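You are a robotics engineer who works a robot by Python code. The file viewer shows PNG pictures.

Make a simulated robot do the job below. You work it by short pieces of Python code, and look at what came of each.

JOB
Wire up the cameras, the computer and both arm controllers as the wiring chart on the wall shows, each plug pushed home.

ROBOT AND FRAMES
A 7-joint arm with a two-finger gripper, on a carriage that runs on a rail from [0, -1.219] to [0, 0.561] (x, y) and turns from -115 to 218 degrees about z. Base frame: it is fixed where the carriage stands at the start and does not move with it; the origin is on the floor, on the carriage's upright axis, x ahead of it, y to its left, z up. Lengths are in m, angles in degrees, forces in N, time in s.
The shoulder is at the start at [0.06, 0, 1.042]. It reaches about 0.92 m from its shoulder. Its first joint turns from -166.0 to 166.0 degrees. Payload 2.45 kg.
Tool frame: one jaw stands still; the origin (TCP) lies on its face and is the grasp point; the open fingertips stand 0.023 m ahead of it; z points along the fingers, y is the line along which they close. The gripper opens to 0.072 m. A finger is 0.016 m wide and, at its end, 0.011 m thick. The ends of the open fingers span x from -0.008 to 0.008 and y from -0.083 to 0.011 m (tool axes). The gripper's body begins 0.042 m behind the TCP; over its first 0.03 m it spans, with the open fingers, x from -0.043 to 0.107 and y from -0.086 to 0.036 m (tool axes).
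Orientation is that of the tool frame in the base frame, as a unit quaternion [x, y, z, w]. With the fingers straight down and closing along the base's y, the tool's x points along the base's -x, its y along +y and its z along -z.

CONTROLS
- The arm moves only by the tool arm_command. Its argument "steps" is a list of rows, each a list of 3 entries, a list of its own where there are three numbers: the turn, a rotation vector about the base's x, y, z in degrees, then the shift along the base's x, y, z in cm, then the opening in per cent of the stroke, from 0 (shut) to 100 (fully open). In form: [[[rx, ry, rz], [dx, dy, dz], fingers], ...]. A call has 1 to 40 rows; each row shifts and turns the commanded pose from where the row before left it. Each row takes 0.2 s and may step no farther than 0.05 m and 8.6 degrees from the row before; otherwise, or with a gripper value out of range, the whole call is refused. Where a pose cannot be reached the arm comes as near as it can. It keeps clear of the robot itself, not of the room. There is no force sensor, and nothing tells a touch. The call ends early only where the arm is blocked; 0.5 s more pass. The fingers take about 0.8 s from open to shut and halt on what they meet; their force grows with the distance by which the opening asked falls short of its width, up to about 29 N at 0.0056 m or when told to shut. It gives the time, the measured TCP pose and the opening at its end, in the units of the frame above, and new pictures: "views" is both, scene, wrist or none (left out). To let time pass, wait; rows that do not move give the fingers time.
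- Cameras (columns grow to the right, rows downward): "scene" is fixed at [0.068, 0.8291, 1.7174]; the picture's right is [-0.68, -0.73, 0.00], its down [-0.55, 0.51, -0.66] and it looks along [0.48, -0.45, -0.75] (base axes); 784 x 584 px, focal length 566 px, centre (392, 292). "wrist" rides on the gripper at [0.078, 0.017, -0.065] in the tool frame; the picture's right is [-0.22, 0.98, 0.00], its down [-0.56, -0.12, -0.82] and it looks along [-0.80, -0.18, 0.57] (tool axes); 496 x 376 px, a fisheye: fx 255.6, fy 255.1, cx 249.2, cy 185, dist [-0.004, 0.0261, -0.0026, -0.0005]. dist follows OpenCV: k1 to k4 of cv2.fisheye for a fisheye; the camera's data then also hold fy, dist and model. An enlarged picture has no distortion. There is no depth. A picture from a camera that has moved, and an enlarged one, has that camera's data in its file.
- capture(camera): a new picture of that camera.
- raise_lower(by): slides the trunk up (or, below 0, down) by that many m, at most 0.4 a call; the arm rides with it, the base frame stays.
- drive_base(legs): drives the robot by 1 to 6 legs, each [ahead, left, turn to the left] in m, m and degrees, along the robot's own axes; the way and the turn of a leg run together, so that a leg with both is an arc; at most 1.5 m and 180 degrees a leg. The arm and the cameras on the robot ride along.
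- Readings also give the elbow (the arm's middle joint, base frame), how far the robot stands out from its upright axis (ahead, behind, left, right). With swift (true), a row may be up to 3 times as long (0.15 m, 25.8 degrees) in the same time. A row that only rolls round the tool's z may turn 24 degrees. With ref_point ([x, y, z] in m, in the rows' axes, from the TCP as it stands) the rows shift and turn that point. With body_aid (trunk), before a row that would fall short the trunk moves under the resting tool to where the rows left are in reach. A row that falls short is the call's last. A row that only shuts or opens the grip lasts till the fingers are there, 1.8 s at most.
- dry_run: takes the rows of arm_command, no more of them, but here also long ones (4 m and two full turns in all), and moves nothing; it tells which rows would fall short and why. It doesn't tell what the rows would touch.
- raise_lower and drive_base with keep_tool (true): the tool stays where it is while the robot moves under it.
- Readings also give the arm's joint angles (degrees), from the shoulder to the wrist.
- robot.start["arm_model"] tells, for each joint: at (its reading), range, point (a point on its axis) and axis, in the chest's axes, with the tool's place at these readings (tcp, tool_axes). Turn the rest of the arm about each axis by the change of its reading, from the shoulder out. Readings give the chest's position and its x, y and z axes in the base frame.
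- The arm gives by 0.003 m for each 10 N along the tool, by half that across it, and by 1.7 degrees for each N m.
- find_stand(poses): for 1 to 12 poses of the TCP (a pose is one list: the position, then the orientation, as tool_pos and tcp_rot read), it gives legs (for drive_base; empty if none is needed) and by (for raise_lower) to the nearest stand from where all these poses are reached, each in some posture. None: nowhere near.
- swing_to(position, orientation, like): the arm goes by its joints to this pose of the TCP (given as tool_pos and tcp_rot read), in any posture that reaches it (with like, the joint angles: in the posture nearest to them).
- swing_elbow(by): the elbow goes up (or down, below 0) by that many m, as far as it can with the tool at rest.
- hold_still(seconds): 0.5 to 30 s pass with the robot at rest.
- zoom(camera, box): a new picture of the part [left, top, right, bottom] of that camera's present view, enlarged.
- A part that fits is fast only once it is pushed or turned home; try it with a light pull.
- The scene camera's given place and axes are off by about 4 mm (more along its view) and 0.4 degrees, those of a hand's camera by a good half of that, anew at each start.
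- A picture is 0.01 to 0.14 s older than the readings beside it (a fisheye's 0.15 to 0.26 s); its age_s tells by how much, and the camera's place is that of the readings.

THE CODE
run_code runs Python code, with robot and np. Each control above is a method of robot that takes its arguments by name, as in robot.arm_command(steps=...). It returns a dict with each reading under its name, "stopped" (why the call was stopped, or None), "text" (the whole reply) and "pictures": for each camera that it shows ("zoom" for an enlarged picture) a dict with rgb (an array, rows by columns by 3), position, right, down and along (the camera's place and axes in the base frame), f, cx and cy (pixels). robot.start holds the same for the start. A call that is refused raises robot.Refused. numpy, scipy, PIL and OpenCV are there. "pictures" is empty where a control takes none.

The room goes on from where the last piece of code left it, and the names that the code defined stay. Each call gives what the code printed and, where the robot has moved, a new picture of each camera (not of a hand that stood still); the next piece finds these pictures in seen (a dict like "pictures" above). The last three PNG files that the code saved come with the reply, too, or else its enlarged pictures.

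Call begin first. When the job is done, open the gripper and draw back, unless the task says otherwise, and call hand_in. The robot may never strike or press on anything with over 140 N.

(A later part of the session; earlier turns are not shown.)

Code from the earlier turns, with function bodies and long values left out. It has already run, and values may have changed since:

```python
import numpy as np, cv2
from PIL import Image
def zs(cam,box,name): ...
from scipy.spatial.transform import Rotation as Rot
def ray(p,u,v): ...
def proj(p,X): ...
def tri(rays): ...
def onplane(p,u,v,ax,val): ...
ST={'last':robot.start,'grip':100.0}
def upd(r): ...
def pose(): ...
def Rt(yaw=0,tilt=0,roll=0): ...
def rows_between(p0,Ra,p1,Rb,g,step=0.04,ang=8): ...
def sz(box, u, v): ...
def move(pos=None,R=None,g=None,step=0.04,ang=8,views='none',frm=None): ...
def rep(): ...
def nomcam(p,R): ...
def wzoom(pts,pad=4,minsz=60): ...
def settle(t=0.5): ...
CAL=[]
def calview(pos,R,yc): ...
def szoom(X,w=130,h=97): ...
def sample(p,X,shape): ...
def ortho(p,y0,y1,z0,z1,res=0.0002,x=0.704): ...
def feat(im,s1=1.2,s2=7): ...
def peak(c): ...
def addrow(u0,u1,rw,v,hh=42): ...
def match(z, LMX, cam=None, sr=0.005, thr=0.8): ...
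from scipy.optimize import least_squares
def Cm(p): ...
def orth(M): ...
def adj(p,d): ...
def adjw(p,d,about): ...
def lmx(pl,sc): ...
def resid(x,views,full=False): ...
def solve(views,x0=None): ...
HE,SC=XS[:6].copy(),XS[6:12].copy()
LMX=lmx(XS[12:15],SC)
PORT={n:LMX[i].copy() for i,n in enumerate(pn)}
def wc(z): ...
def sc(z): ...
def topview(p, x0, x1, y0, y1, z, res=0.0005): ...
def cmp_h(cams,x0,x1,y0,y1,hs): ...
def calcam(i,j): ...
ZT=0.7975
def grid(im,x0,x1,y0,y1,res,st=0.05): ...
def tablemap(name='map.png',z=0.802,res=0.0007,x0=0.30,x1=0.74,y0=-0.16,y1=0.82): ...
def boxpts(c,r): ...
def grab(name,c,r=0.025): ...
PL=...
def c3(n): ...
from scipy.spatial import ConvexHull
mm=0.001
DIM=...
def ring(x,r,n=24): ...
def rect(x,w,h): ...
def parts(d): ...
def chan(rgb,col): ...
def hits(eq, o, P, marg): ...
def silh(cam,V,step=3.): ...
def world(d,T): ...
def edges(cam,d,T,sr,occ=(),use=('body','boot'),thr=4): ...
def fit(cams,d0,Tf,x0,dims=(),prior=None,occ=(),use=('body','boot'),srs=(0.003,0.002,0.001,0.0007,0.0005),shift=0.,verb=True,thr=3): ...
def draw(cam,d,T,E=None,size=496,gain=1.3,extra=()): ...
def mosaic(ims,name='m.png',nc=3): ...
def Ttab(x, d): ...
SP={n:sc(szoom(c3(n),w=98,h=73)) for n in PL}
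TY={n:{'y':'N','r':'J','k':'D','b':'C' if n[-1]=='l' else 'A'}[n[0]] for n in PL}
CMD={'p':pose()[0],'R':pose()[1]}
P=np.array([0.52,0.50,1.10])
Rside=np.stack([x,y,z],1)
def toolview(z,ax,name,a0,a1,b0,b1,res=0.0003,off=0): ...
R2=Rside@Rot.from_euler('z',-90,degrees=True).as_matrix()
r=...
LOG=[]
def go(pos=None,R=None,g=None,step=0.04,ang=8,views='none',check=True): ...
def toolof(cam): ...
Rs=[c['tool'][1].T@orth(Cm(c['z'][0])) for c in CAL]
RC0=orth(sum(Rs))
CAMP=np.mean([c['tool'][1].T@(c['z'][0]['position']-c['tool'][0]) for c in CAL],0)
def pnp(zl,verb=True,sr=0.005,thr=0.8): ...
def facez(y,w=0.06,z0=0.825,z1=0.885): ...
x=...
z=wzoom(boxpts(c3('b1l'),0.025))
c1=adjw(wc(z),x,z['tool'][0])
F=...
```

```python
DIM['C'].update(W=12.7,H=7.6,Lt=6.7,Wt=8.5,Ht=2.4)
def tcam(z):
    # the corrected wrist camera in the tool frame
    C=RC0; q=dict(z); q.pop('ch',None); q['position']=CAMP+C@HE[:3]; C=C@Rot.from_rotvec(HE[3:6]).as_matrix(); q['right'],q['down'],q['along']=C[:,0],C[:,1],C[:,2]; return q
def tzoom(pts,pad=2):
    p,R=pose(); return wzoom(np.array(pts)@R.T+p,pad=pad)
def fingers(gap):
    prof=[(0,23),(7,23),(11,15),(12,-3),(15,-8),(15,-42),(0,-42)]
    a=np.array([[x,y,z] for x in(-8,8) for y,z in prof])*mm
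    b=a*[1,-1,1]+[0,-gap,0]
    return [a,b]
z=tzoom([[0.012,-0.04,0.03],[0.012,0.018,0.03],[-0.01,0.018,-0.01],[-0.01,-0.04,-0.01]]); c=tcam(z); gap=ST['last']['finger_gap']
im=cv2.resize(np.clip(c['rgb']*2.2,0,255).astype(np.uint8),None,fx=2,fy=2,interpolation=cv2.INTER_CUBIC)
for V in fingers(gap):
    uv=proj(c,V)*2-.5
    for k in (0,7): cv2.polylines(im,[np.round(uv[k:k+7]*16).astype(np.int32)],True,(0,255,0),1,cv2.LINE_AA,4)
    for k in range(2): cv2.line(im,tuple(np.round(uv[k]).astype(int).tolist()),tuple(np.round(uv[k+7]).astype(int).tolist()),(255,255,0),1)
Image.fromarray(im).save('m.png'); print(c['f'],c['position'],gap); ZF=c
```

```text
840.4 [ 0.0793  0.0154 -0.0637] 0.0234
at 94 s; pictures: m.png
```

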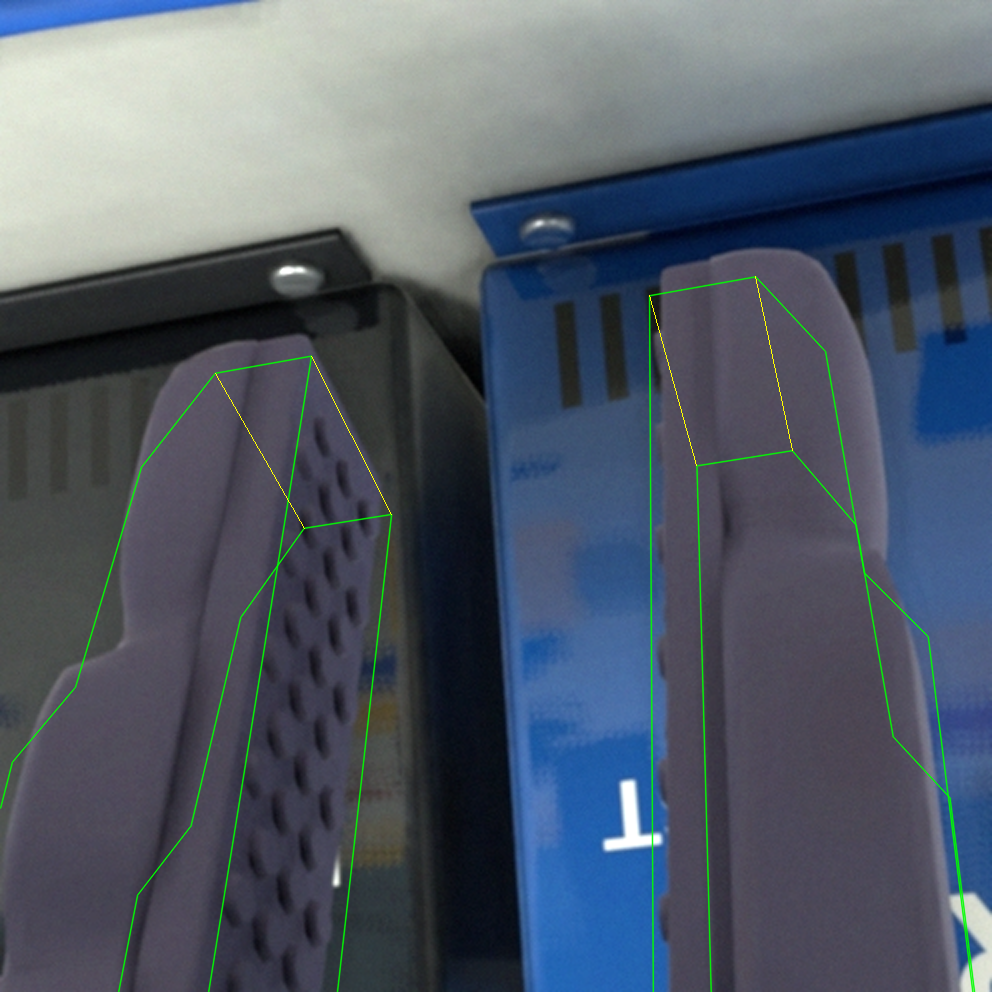

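```python
FX=0.0015
def fingers(gap):
    prof=[(0,23),(9,23),(12.5,17),(13,-3),(15,-8),(15,-42),(0,-42)]
    a=np.array([[x,y,z] for x in(-8,8) for y,z in prof])*mm+[FX,0,0]
    return [a,a*[1,-1,1]+[0,-gap,0]]
def boxsurf(lo,hi,st=5):
    ax=[np.linspace(a,b,max(2,int((b-a)/st)+1)) for a,b in zip(lo,hi)]; G=np.stack(np.meshgrid(*ax,indexing='ij'),-1).reshape(-1,3)
    return G[((G==np.array(lo))|(G==np.array(hi))).any(1)]
def cyl(r,z0,z1): return np.array([[r*np.cos(a),r*np.sin(a),z] for a in np.linspace(0,6.28,40) for z in np.linspace(z0,z1,6)])
GP=np.vstack([boxsurf([-22,-86,-77],[22,36,-42]),boxsurf([-43,-25,-85],[-22,20,-48]),cyl(36,-115,-80),cyl(50,-200,-115),boxsurf([76,0,-92],[107,38,-58])])*mm+[FX,0,0]
BOX=[(0.735,0.612,0.893),(0.602,0.402,0.923),(0.391,0.338,0.898),(0.328,0.204,0.893),(0.194,0.107,0.923),(0.098,0.012,0.898),(0.002,-0.084,0.923)]
def clear(p,R):
    X=GP@R.T+p; best=1
    for y1,y0,zt in BOX:
        q=np.maximum(np.array([0.695,y0,ZT])-X,X-np.array([0.80,y1,zt])); d=np.linalg.norm(np.maximum(q,0),axis=1)+np.minimum(q.max(1),0); best=min(best,d.min())
    return round(best*1000,1)
TH=22
def grasp_pose(T,d,g=18.5,side=2.0,zc=0.7,th=None):
    th=TH if th is None else th
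    ax=T[1][:,0]; yaw=np.degrees(np.arctan2(ax[1],ax[0])); R=Rt(yaw,th); f=np.array([np.cos(np.radians(yaw)),np.sin(np.radians(yaw)),0])
    tip=T[0]-g*mm*f+R[:,1]*(d['W']/2+side)*mm; tip[2]=ZT+(zc+8*np.sin(np.radians(th)))*mm
    return tip-R@np.array([FX,0,0.023]),R
PT={}
X0={n:[PL[n][0]*1000,PL[n][1]*1000+(1 if n[-1]=='l' else -1)*{'A':12,'C':13,'N':10,'J':3,'D':12}[TY[n]],90 if n[-1]=='l' else -90] for n in PL}
ims=[]
def crop(c,X,h=130):
    u,v=proj(c,X)[0].astype(int); u=int(np.clip(u,h,c['rgb'].shape[1]-h)); v=int(np.clip(v,h,c['rgb'].shape[0]-h)); q=dict(c); q.pop('ch',None); q['rgb']=c['rgb'][v-h:v+h,u-h:u+h].copy(); q['cx']-=u-h; q['cy']-=v-h; return q
for n in PL:
    F=fit([SP[n]],DIM[TY[n]],Ttab,X0[n],srs=(0.004,0.004,0.003,0.002,0.001,0.0007),verb=False); PT[n]=F['T']
    print(n,np.round(F['x'],1),round(F['med'],2),'clear',clear(*grasp_pose(F['T'],F['d'])))
    ims.append(draw(crop(SP[n],F['T'][0]-0.01*F['T'][1][:,0]),F['d'],F['T'],size=250))
mosaic(ims,nc=6)
for yaw in (90,75,60,45):
    print(yaw,[clear(*grasp_pose(Ttab([x,683,yaw],DIM['C']),DIM['C'])) for x in (640,630,620,610)])
```

```text
b1l [644.  683.3  91.1] 0.02 clear -27.5
y1l [603.9 599.9  91.1] 0.08 clear 13.0
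r1l [575.2 714.4  90.6] 0.03 clear 41.7
b2l [567.  582.4  87.9] 0.06 clear 51.2
y2l [522.1 667.7  89.6] 0.04 clear 96.4
kl [495.4 566.4  87.7] 0.09 clear 122.3
r2l [481.  670.8  87.6] 0.03 clear 137.7
b3l [434.6 583.2  88.7] 0.06 clear 183.3
y3l [388.7 718.8  92. ] 0.02 clear 226.9
b1r [654.5  91.8 -88.9] 0.04 clear -5.0
y1r [613.    8.6 -89. ] 0.09 clear 29.7
r1r [582.5 122.6 -89.3] 0.05 clear 55.1
b2r [543.5  -8.3 -92.1] 0.04 clear 93.7
y2r [516.8  76.7 -90.5] 0.06 clear 118.5
kr [470.2 -24.7 -92.5] 0.12 clear 166.7
r2r [456.9  79.9 -92.5] 0.07 clear 176.6
b3r [419.5  -7.4 -91.5] 0.02 clear 216.0
y3r [408.3 128.5 -88.1] 0.04 clear 229.9
90 [np.float64(-22.7), np.float64(-12.7), np.float64(-2.7), np.float64(7.3)]
75 [np.float64(-14.2), np.float64(-4.2), np.float64(5.8), np.float64(15.8)]
60 [np.float64(-1.0), np.float64(9.0), np.float64(19.0), np.float64(29.0)]
45 [np.float64(16.0), np.float64(26.0), np.float64(36.0), np.float64(46.0)]
at 94 s; pictures: m.png
```

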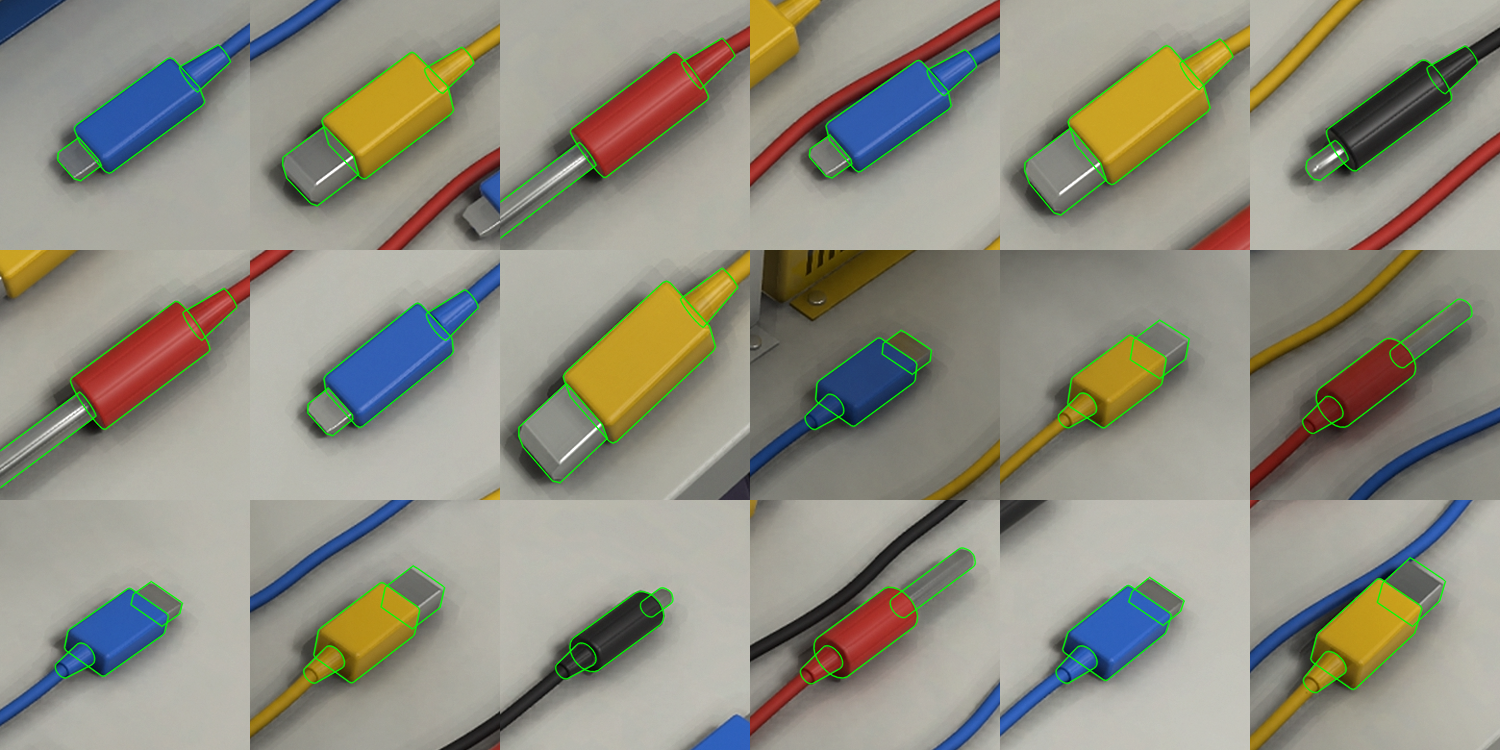

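```python
R=Rt(0,TH); print(clear(np.array([0.659,0.665,0.8235]),R))
go([0.659,0.665,0.86],R,g=4); go([0.659,0.665,0.8237],step=0.015); rep()
a=zs('wrist',[150,40,350,240],'z1.png')
go([0.622,0.665,0.8237],step=0.008); rep()
go([0.626,0.665,0.826]); go([0.63,0.665,0.87])
go([0.56,0.30,0.90]); 
tablemap(y0=0.3,res=0.0005)
```

```text
15.5
pos [0.6596 0.6653 0.8237] err mm [0.6 0.3 0. ] deg [-0.0219  0.0991  0.1125] gap 0.0027 q [-35.3, 54.9, -1.1, 69.4, -29.9, 45.0, 35.2]
pos [0.6223 0.665  0.8243] err mm [0.3 0.  0.6] deg [-0.0219 -0.2602  0.1125] gap 0.0027 q [-38.3, 50.7, -2.9, 78.8, -29.6, 39.4, 40.8]
at 101 s; pictures: scene, wrist, z1.png, map.png
```

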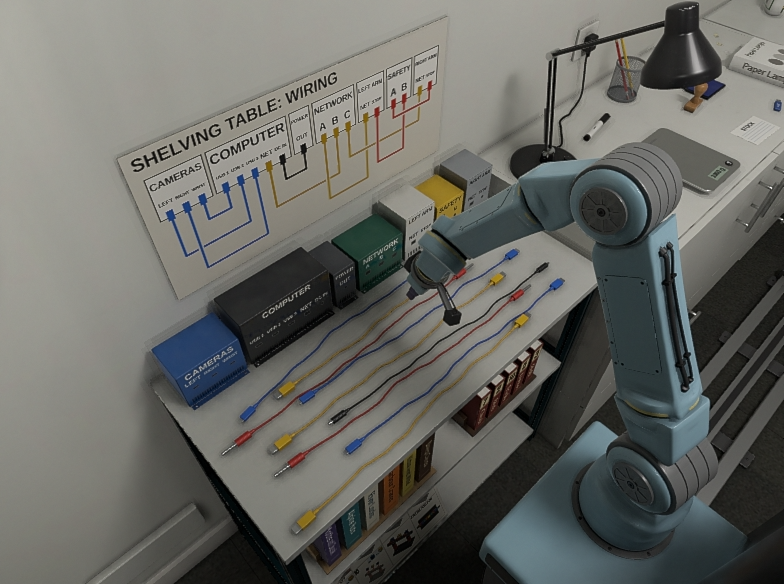

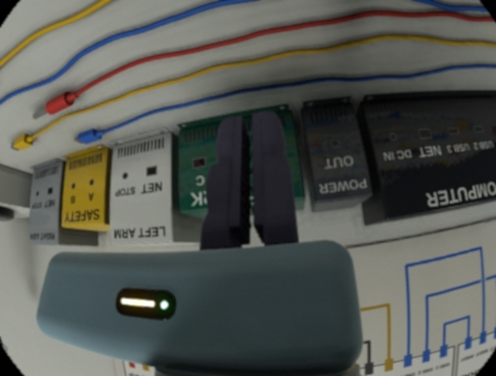

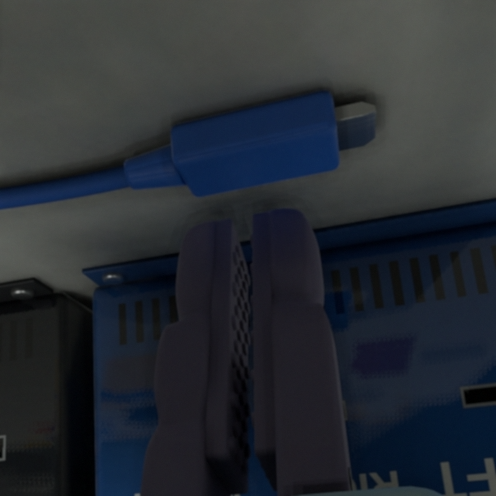

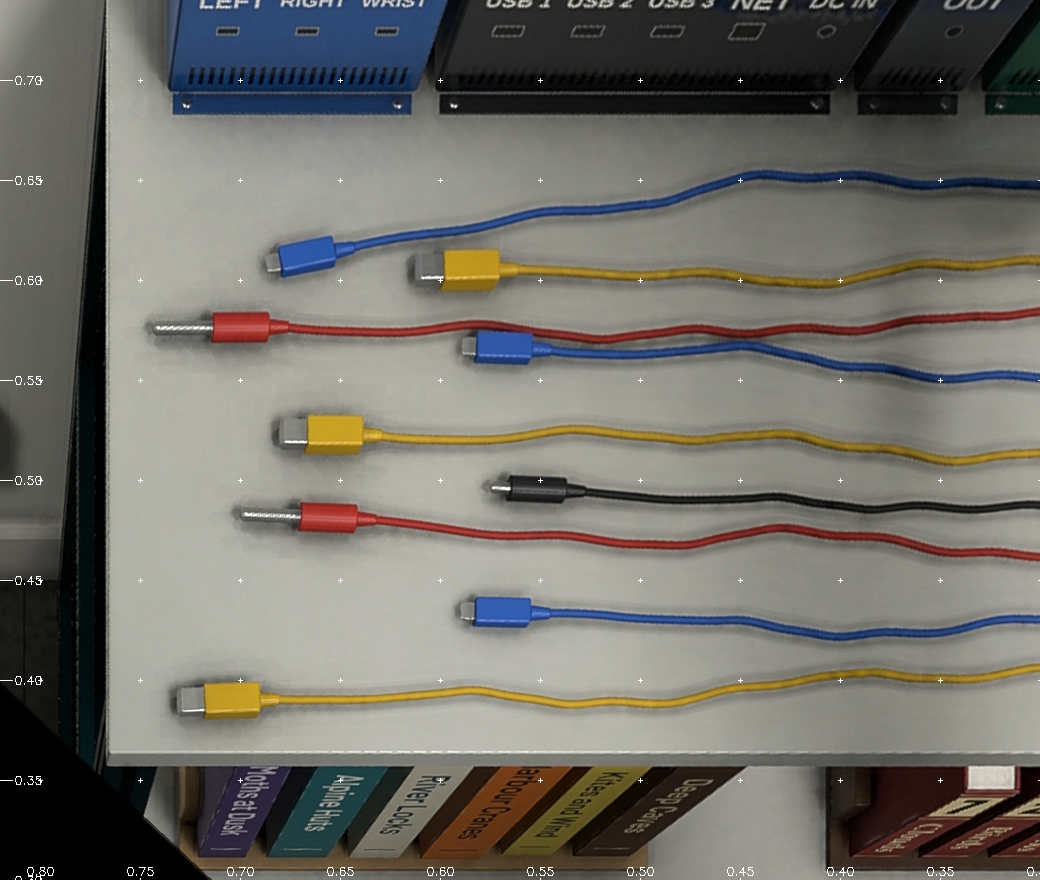

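```python
def fing_w(gap):
    p,R=pose(); return [V@R.T+p for V in fingers(gap)]
def fing_eq(Vs): return [ConvexHull(V).equations for V in Vs]
def plugpts(d,T,m=6):
    return np.array([[x,y,z] for x in(-d['L']-d['Lb']-m,d['Lt']+m) for y in(-d['W']/2-m,d['W']/2+m) for z in (-d['H']/2,d['H']/2)])*mm@T[1].T+T[0]
def yawof(T): return np.degrees(np.arctan2(T[1][1,0],T[1][0,0]))
def gpct(w): return float(w/72.1*100+0.4)
def hover(n,h=0.035,gapx=5.5,**k):
    d=DIM[TY[n]]; T=PT[n]; p,R=grasp_pose(T,d,**k); print('clear',clear(p,R))
    go(p+[0,0,h],R,g=gpct(d['W']+gapx)); settle(); rep()
    z=wzoom(plugpts(d,T,16)); c=wc(z)
    F=fit([c],d,Ttab,[T[0][0]*1000,T[0][1]*1000,yawof(T)],occ=[fing_eq(fing_w(ST['last']['finger_gap']))],srs=(0.003,0.002,0.001,0.0007))
    print('scene est',np.round(T[0]*1000,1),round(yawof(T),1))
    foot=[np.array([[x+FX*1000,y,23] for x in(-8,8) for y in ys])*mm@R.T+p for ys in((0,10),(-d['W']-gapx,-d['W']-gapx-10))]
    return draw(c,d,F['T'],F['E'][0],extra=foot),F
go([0.57,0.2,0.90],Rt(-45,TH))
im,F=hover('r1r'); mosaic([im])
```

```text
clear 55.1
pos [0.5917 0.1477 0.8574] err mm [ 0.4549 -0.6836 -0.384 ] deg [-0.0954 -0.0183 -0.3342] gap 0.0188 q [-9.9, 42.1, -28.2, 97.2, -16.9, 46.2, 69.7]
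fit n 104 med mm 0.219 x [583.51 120.35 -88.99] sd [0.1  0.22 0.31]
scene est [582.5 122.6 804.2] -89.3
at 105 s; pictures: scene, wrist, m.png
```

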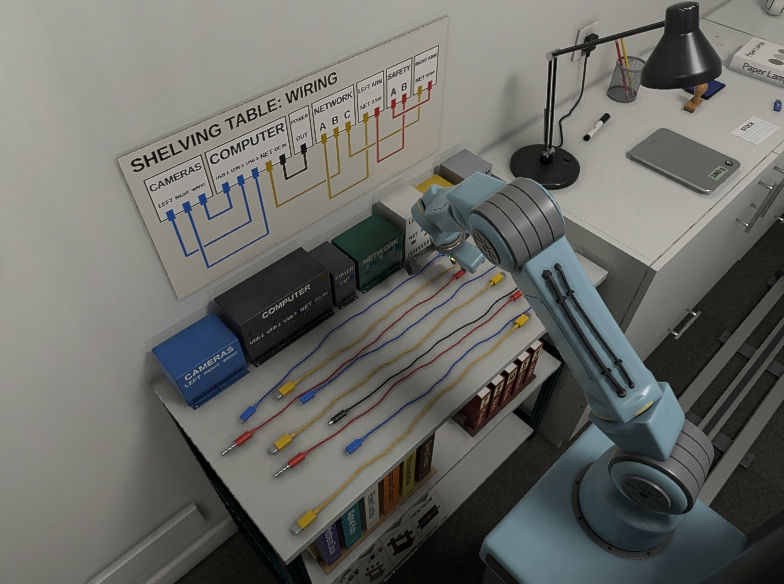

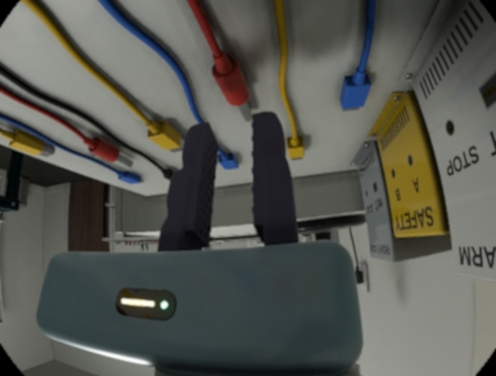

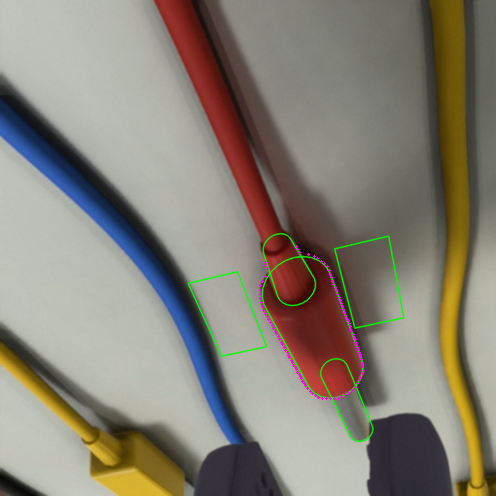

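```python
def handz(d,lo=False):
    # zoom on the nominal in-hand region
    T=Tnom(np.zeros(6),d); return tzoom(plugpts(d,T,5))
def Tnom(x,d):
    # plug pose in the tool frame: x = along, side, up (mm), yaw, pitch, roll (deg)
    s,c=np.sin(np.radians(TH)),np.cos(np.radians(TH)); B=np.array([[-c,0,s],[0,1,0],[-s,0,-c]]).T
    o=np.array([FX,0,0.023])+B@np.array([18.5+x[0],-d['W']/2+x[1],d['H']/2-(0.7+8*s)+x[2]])*mm
    return o,B@Rot.from_euler('ZYX',x[3:6],degrees=True).as_matrix()
print(np.linalg.det(Tnom(np.zeros(6),DIM['J'])[1]))
n='r1r'; d=DIM['J']; PT[n]=(PT[n][0]+np.array([0.0005,-0.0005,0]),PT[n][1])
p,R=grasp_pose(PT[n],d); go(p+[0,0,0.008],step=0.015); go(p,step=0.005); rep()
z0=handz(d)
go(g=0); settle(); rep()
z1=handz(d)
mosaic([np.clip(z0['rgb']*1.4,0,255).astype(np.uint8),draw(tcam(z1),d,Tnom(np.zeros(6),d))])
```

```text
0.9999999999999999
pos [0.5916 0.1477 0.825 ] err mm [ 0.2549 -0.1836  1.916 ] deg [-0.0155 -0.0664 -0.1596] gap 0.0188 q [-9.5, 45.3, -27.6, 98.0, -14.9, 41.6, 71.8]
pos [0.5915 0.1483 0.826 ] err mm [0.1549 0.4164 2.916 ] deg [-0.0955  0.0127 -0.1752] gap 0.0124 q [-9.6, 45.3, -27.7, 98.2, -15.0, 41.5, 71.9]
at 108 s; pictures: scene, wrist, m.png
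```

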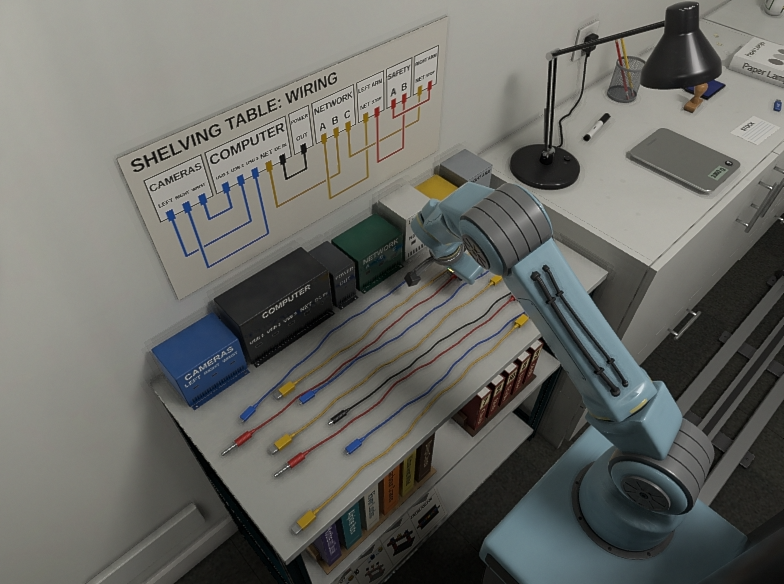

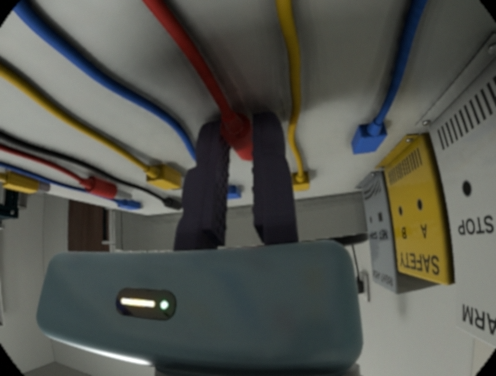

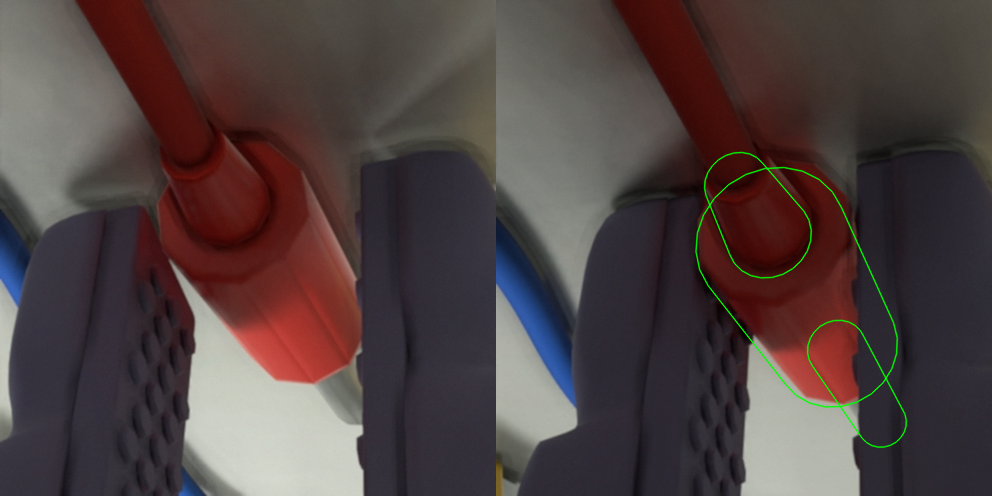

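```python
for k in range(3):
    go(CMD['p']+[0,0,0.0015]); settle(); rep()
go(CMD['p']+[0,0,0.05],step=0.02); rep()
HELD={'n':'r1r','x':np.zeros(6)}
def tool_for(pos,Rp,x=None):
    # tool pose that puts the held plug's shoulder at pos with orientation Rp
    d=DIM[TY[HELD['n']]]; o,B=Tnom(HELD['x'] if x is None else x,d); R=Rp@B.T; return np.array(pos)-R@o,R
def Rz(a): return Rot.from_euler('z',a,degrees=True).as_matrix()
p,R=tool_for([0.60,0.06,0.87],Rz(-45)); go(p,R,step=0.02,ang=5)
p,R=tool_for([0.64,0.0357,0.8426],Rz(0)); print(clear(p,R)); go(p,R,step=0.02,ang=5); settle(); rep()
zsn=sc(szoom([0.65,0.036,0.8426],w=98,h=73)); z1=handz(d)
p,R=pose(); o,B=Tnom(HELD['x'],d)
mosaic([draw(zsn,d,(p+R@o,R@B),size=700),draw(tcam(z1),d,(o,B))])
```

```text
pos [0.5918 0.1482 0.826 ] err mm [0.4549 0.3164 1.416 ] deg [-0.0155 -0.0664 -0.1596] gap 0.0124 q [-9.5, 45.3, -27.6, 98.1, -14.9, 41.6, 71.8]
pos [0.5905 0.1475 0.8252] err mm [-1.0451 -0.4836 -1.084 ] deg [-0.0155 -0.0664 -0.1596] gap 0.0124 q [-9.6, 45.2, -27.7, 98.2, -15.0, 41.7, 71.8]
pos [0.5909 0.1475 0.8272] err mm [-0.4451 -0.3836 -0.484 ] deg [-0.0155 -0.0664 -0.1596] gap 0.0124 q [-9.7, 45.0, -27.8, 98.2, -15.0, 41.9, 71.7]
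pos [0.5904 0.1477 0.8763] err mm [-0.9451 -0.1836 -1.284 ] deg [-0.0155 -0.0664 -0.1596] gap 0.0124 q [-10.4, 40.5, -29.1, 96.5, -17.6, 48.8, 68.2]
62.2
pos [0.6148 0.0414 0.862 ] err mm [ 0.5252 -0.75    0.566 ] deg [ 0.0656  0.0991 -0.3374] gap 0.0124 q [44.0, 42.6, 25.0, 93.6, -22.2, 31.8, -25.0]
at 117 s; pictures: scene, wrist, m.png
```

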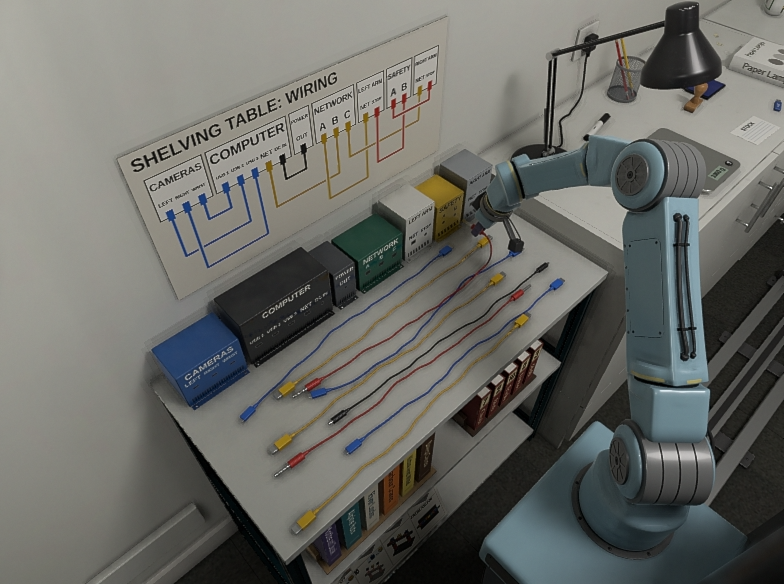

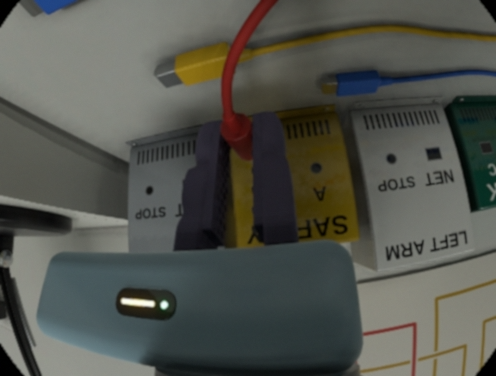

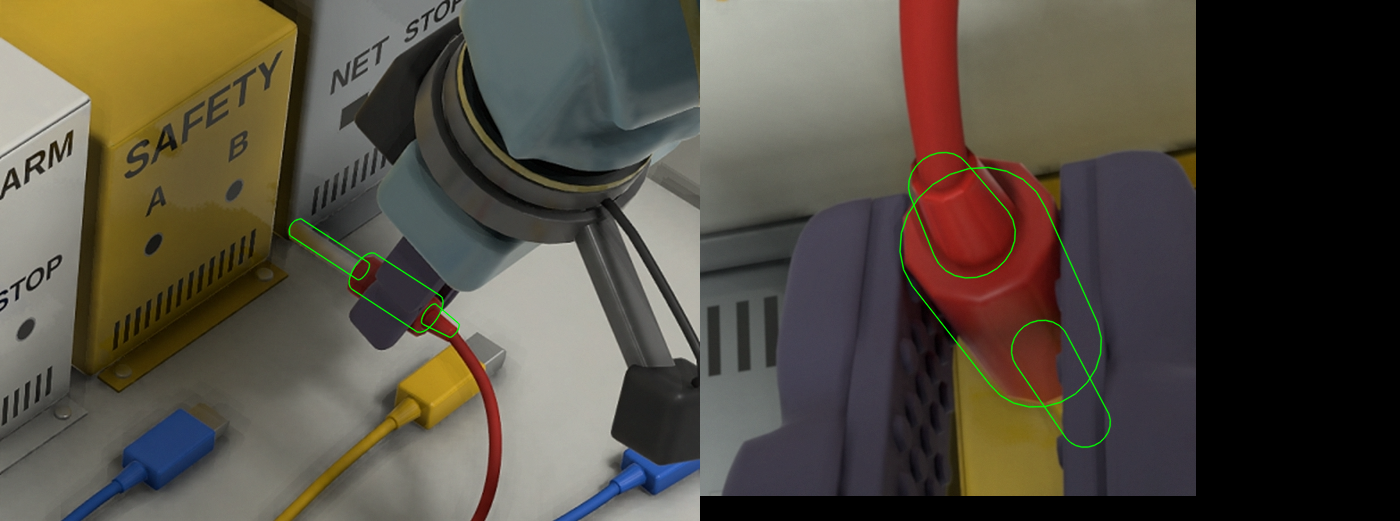

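```python
def totool(c,p,R):
    q=dict(c); q.pop('ch',None); q['position']=R.T@(c['position']-p)
    for k in('right','down','along'): q[k]=R.T@c[k]
    return q
def bx(lo,hi): return np.array([[a,b,c] for a in(lo[0],hi[0]) for b in(lo[1],hi[1]) for c in(lo[2],hi[2])])*mm+[FX,0,0]
GH=[bx([-22,-86,-77],[22,36,-42]),bx([-43,-25,-85],[-22,20,-48]),cyl(36,-115,-80)*mm,cyl(48,-220,-115)*mm]
def locate(yc=None,verb=True):
    p,R=pose(); yc=p[1]-0.007 if yc is None else yc
    zl=[wzoom([[0.695,yc+a,b] for a in aa for b in (0.83,0.885)]) for aa in ((0.012,0.10),(-0.11,-0.02))]
    cs,x,n=pnp(zl,verb=verb); 
    return toolof(cs[0]),n
def inhand(scene=True,TP=None,x0=None,use=('body','boot','tip'),srs=(0.002,0.0015,0.001,0.0007,0.0005),name='m.png',extra=[]):
    d=DIM[TY[HELD['n']]]; x0=HELD['x'] if x0 is None else x0; gap=ST['last']['finger_gap']
    cams=[tcam(tzoom(plugpts(d,Tnom(x0,d),4)))]; fe=fing_eq(fingers(gap)); occ=[fe]
    if scene:
        if TP is None: TP,_=locate()
        X=TP[0]+TP[1]@Tnom(x0,d)[0]; zsn=crop(sc(szoom(X,w=98,h=73)),X,180)
        cams.append(totool(zsn,*TP)); occ.append(fe+fing_eq(GH))
    for c in extra: cams.append(c); occ.append(fe+fing_eq(GH))
    pr=lambda x,d_,T: np.array([x[0]/3,(x[1]-YB)/0.5,x[2]/3,x[3]/1.0,x[4]/5,x[5]/(0.01 if d['rnd'] else 1.0)])
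    F=fit(cams,d,Tnom,x0,prior=pr,occ=occ,use=use,srs=srs,thr=2.0)
    mosaic([draw(c,d,F['T'],e,size=600,gain=1.5) for c,e in zip(cams,F['E'])],name)
    return F
YB=0.3
DIM['J'].update(W=13.1,H=13.1)
p,R=tool_for([0.657,0.0357,0.8426],Rz(0)); go(p,R,step=0.01); settle(); rep()
TP,_=locate(); F=inhand(TP=TP)
Image.fromarray(cv2.resize(np.clip(F['cams'][1]['rgb']*1.5,0,255).astype(np.uint8),(720,720),interpolation=cv2.INTER_CUBIC)).save('m2.png')
```

```text
pos [0.6315 0.0422 0.8616] err mm [ 0.0252 -0.35    0.066 ] deg [-0.0219  0.0991  0.1125] gap 0.0124 q [42.2, 44.3, 24.4, 90.0, -22.7, 33.8, -25.1]
pnp n 10 med 0.067 corr [-0.81  0.2   0.29] [-0.09  0.02  0.  ]
fit n 155 med mm 0.117 x [-0.08  0.08 -0.78 -0.42 -0.22 -0.  ] sd [0.2  0.2  0.24 0.32 0.33 0.01]
at 118 s; pictures: scene, wrist, m.png, m2.png
```

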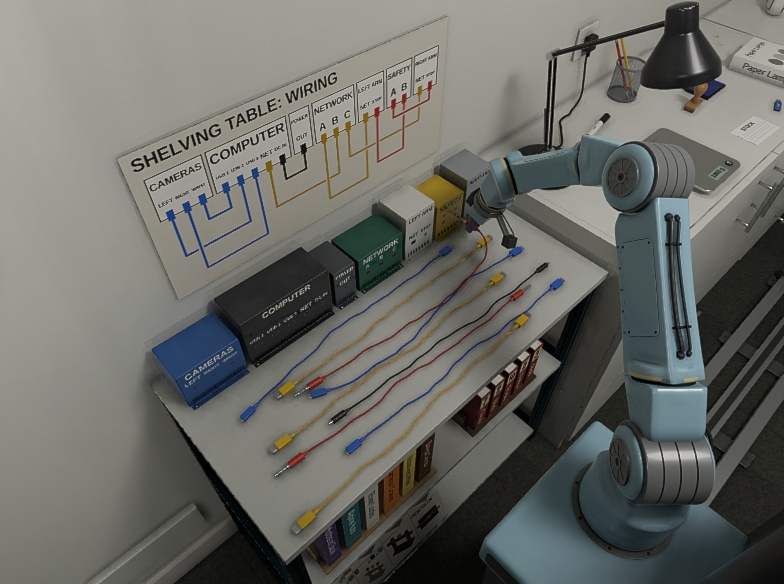

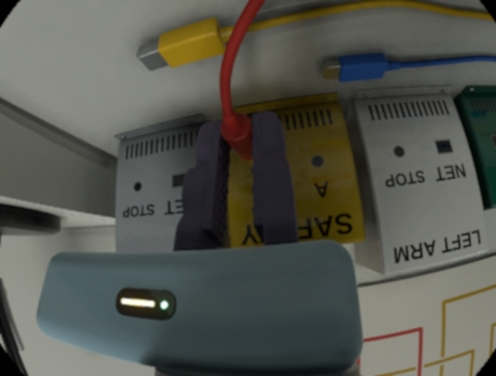

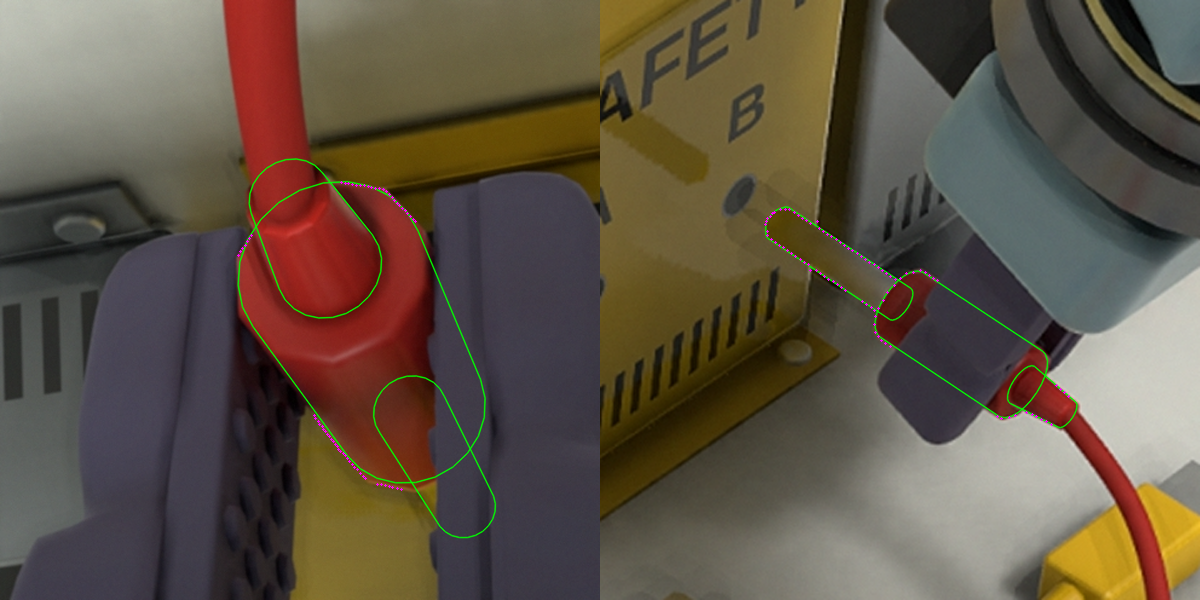

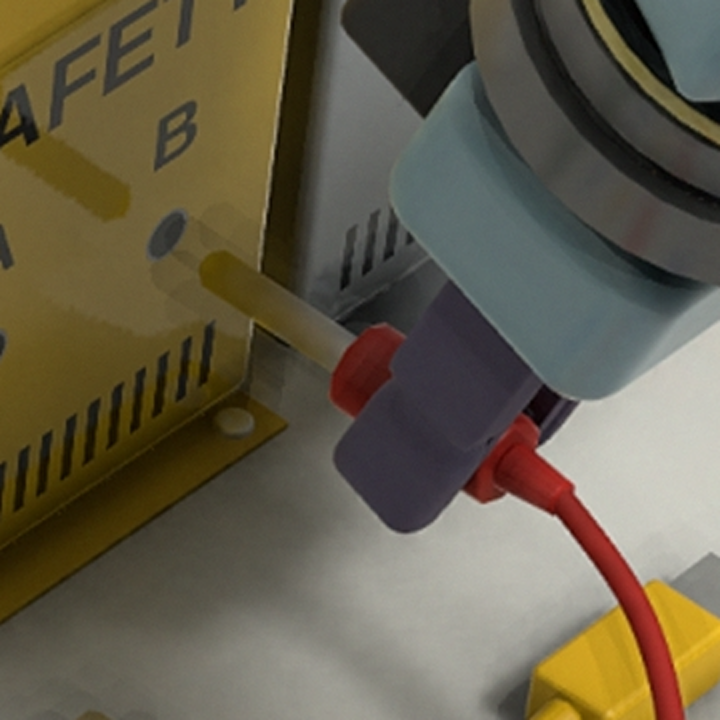

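```python
HELD['x']=F['x'].copy()
def plugstate(port,TP=None,verb=True):
    d=DIM[TY[HELD['n']]]
    if TP is None: TP,n=locate(PORT[port][1],verb=False)
    else: n=-1
    o,B=Tnom(HELD['x'],d); P=TP[0]+TP[1]@o; Rp=TP[1]@B; tip=P+Rp[:,0]*d['Lt']*mm
    e=(tip-PORT[port])*1000; a=Rot.from_matrix(Rp).as_rotvec(degrees=True); dfl=(TP[0]-CMD['p'])*1000
    if verb: print('n',n,'tip-port',np.round(e,2),'ang',np.round(a,2),'shoulder %.2f'%((P[0]-PORT[port][0])*1000),'true-cmd',np.round(dfl,2),'gap',ST['last']['finger_gap'])
    return dict(e=e,a=a,tip=tip,P=P,Rp=Rp,TP=TP,dfl=dfl,n=n)
def align(port,stand=1.5,tol=0.3,it=7):
    for k in range(it):
        s=plugstate(port); 
        if s['n']<3: raise RuntimeError('too few landmarks')
        e=s['e']-[-stand,0,0]; a=s['a'].copy()
        if DIM[TY[HELD['n']]]['rnd']: a[0]=0
        if np.hypot(e[1],e[2])<tol and abs(e[0])<0.8 and np.linalg.norm(a)<0.4: break
        D=Rot.from_rotvec(-a,degrees=True).as_matrix() if np.linalg.norm(a)>0.25 else np.eye(3)
        p=CMD['p']-e*mm+(D-np.eye(3))@(s['TP'][0]-s['tip'])
        go(p,D@CMD['R'],step=0.005); settle()
    return s
def look(port,name='m.png',k=2):
    z=crop(sc(szoom(PORT[port]-[0.015,0,0],w=98,h=73)),PORT[port]-[0.015,0,0],150)
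    im=cv2.resize(np.clip(z['rgb']*1.5,0,255).astype(np.uint8),(600,600),interpolation=cv2.INTER_CUBIC)
    w=wzoom([PORT[port]+[a,b,c] for a in (0,-0.04) for b in(-.02,.02) for c in (-.01,.01)]); w=cv2.resize(np.clip(w['rgb']*1.5,0,255).astype(np.uint8),(600,600),interpolation=cv2.INTER_CUBIC)
    mosaic([im,w[::-1,::-1]],name)
s=align('SB'); look('SB')
```

```text
n 10 tip-port [-7.93 -0.32 -0.75] ang [-0.07 -0.13 -0.25] shoulder -37.23 true-cmd [ 0.67 -0.33  0.01] gap 0.0124
n 10 tip-port [-1.47 -1.57 -0.34] ang [-0.07 -0.04 -0.27] shoulder -30.77 true-cmd [ 0.72 -1.64 -0.36] gap 0.0124
n 11 tip-port [-1.44  0.76  1.03] ang [-0.04 -0.18  0.26] shoulder -30.74 true-cmd [ 0.69 -1.14  0.51] gap 0.0124
n 11 tip-port [-2.22 -0.43 -0.08] ang [-0.03 -0.18 -0.28] shoulder -31.52 true-cmd [-0.07 -1.3   0.25] gap 0.0124
n 11 tip-port [-1.03  0.21 -0.22] ang [-0.08  0.27  0.14] shoulder -30.33 true-cmd [ 0.48 -1.22  0.28] gap 0.0124
n 11 tip-port [-1.03  0.23 -0.24] ang [-0.08  0.27  0.15] shoulder -30.33 true-cmd [ 1.03 -1.12  0.3 ] gap 0.0124
n 11 tip-port [-1.67  0.4   0.04] ang [-0.08 -0.39  0.07] shoulder -30.97 true-cmd [ 0.72 -0.79 -0.03] gap 0.0124
at 125 s; pictures: scene, wrist, m.png
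```

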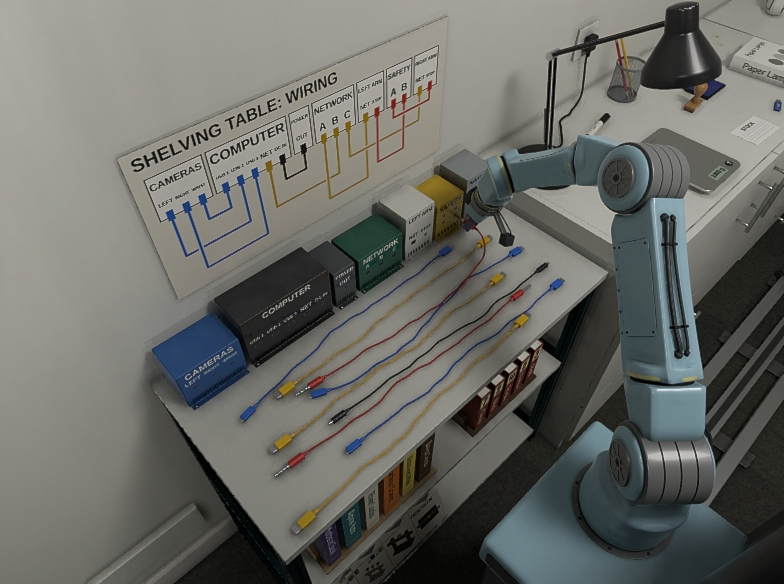

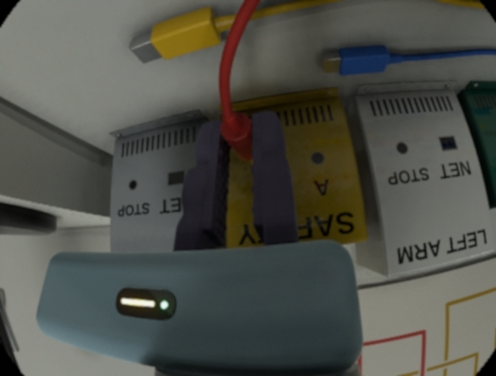

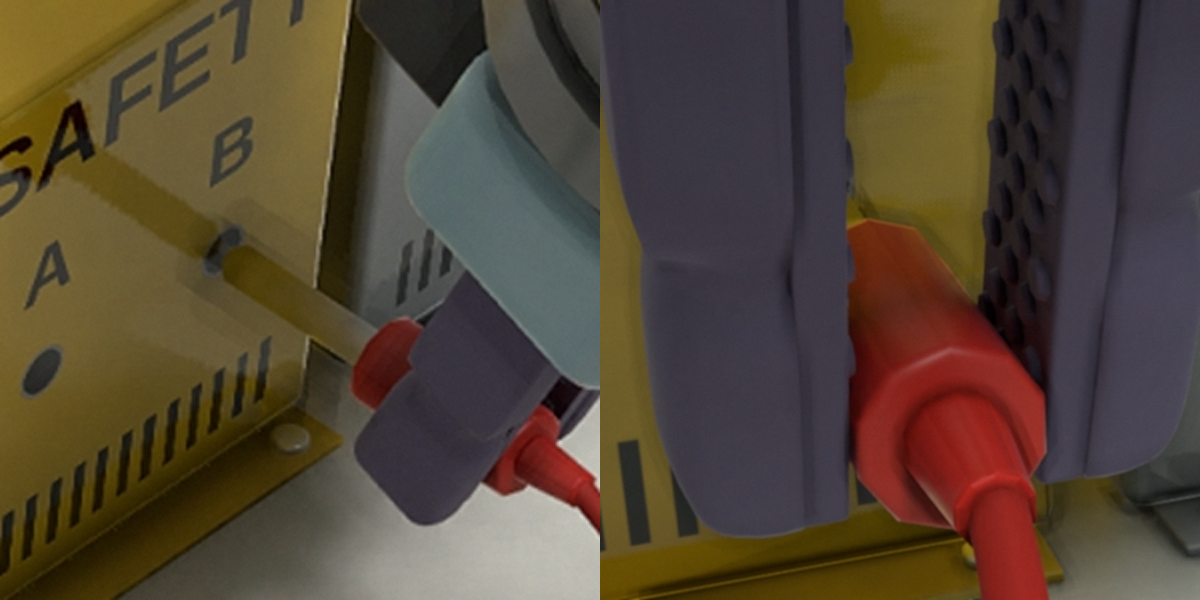

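```python
for k in range(4):
    go(CMD['p']+[0.002,0,0],step=0.002); settle(); s=plugstate('SB')
    if s['dfl'][0]<-1.5: break
look('SB')
```

```text
n 11 tip-port [ 0.16 -0.35 -0.7 ] ang [-0.07  0.35 -0.42] shoulder -29.14 true-cmd [ 0.55 -0.74 -0.4 ] gap 0.0124
n 11 tip-port [ 2.09 -0.75 -0.08] ang [-0.09  0.31 -0.45] shoulder -27.21 true-cmd [ 0.47 -1.1   0.19] gap 0.0124
n 11 tip-port [ 4.37 -0.68 -0.4 ] ang [-0.06  0.32 -0.3 ] shoulder -24.93 true-cmd [ 0.74 -1.2  -0.12] gap 0.0124
n 11 tip-port [ 6.39 -0.65 -0.41] ang [-0.09  0.25 -0.44] shoulder -22.91 true-cmd [ 0.74 -1.01 -0.21] gap 0.0124
at 130 s; pictures: scene, wrist, m.png
```

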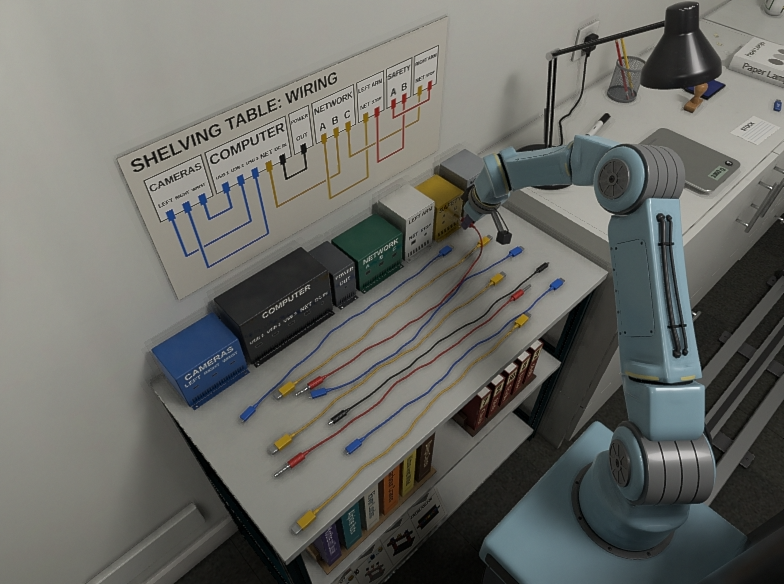

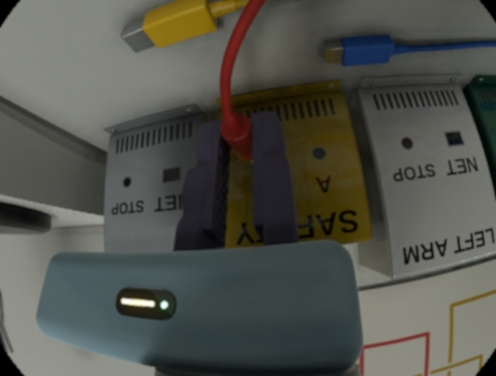

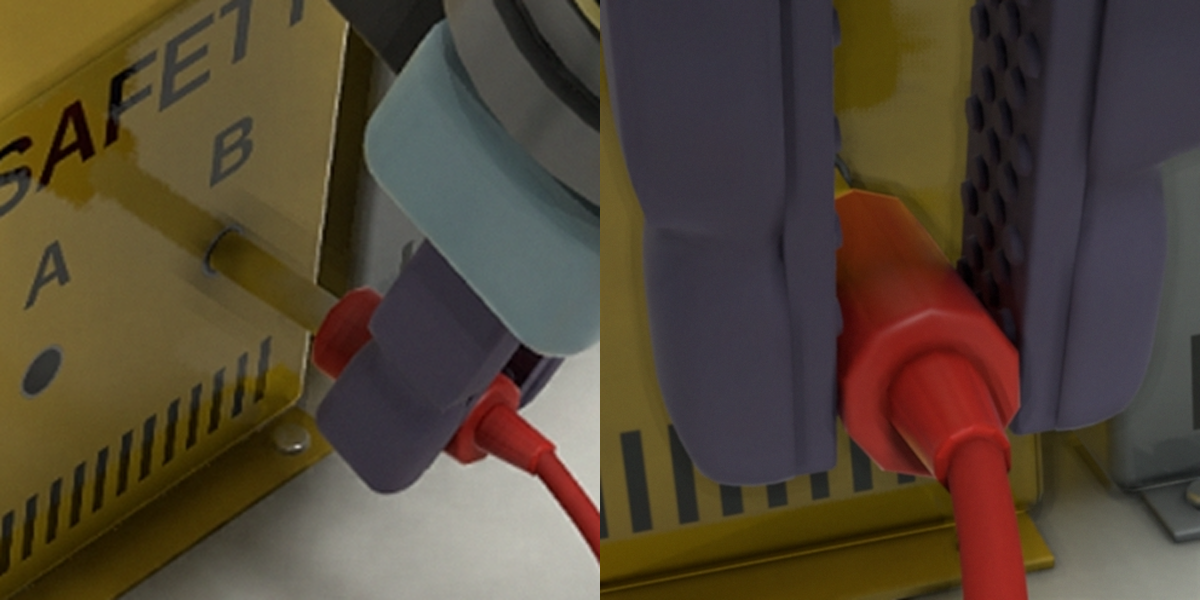

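```python
go(CMD['p']+[0.005,0.0005,0.0003],step=0.003); settle(); s=plugstate('SB')
while (s['P'][0]-PORT['SB'][0])<-0.0075 and s['dfl'][0]>-2:
    go(CMD['p']+[0.004,-0.0005*s['e'][1],-0.0005*s['e'][2]],step=0.003); settle(); s=plugstate('SB')
for k in range(9):
    if s['dfl'][0]<-1.5: break
    go(CMD['p']+[0.0012,0,0]); settle(); s=plugstate('SB')
look('SB')
```

```text
n 12 tip-port [10.9  -0.47 -0.49] ang [-0.08  0.34 -0.41] shoulder -18.40 true-cmd [ 0.28 -1.37 -0.5 ] gap 0.0124
n 12 tip-port [14.01 -0.39 -0.47] ang [-0.06  0.68 -0.7 ] shoulder -15.29 true-cmd [-0.45 -1.26 -0.39] gap 0.0124
n 12 tip-port [17.73 -0.4  -0.44] ang [-0.08  0.68 -0.73] shoulder -11.57 true-cmd [-0.73 -1.43 -0.6 ] gap 0.0124
n 12 tip-port [19.67 -0.43 -0.5 ] ang [-0.02  0.99 -0.76] shoulder -9.63 true-cmd [-2.68 -1.65 -0.58] gap 0.0124
at 134 s; pictures: scene, wrist, m.png
```

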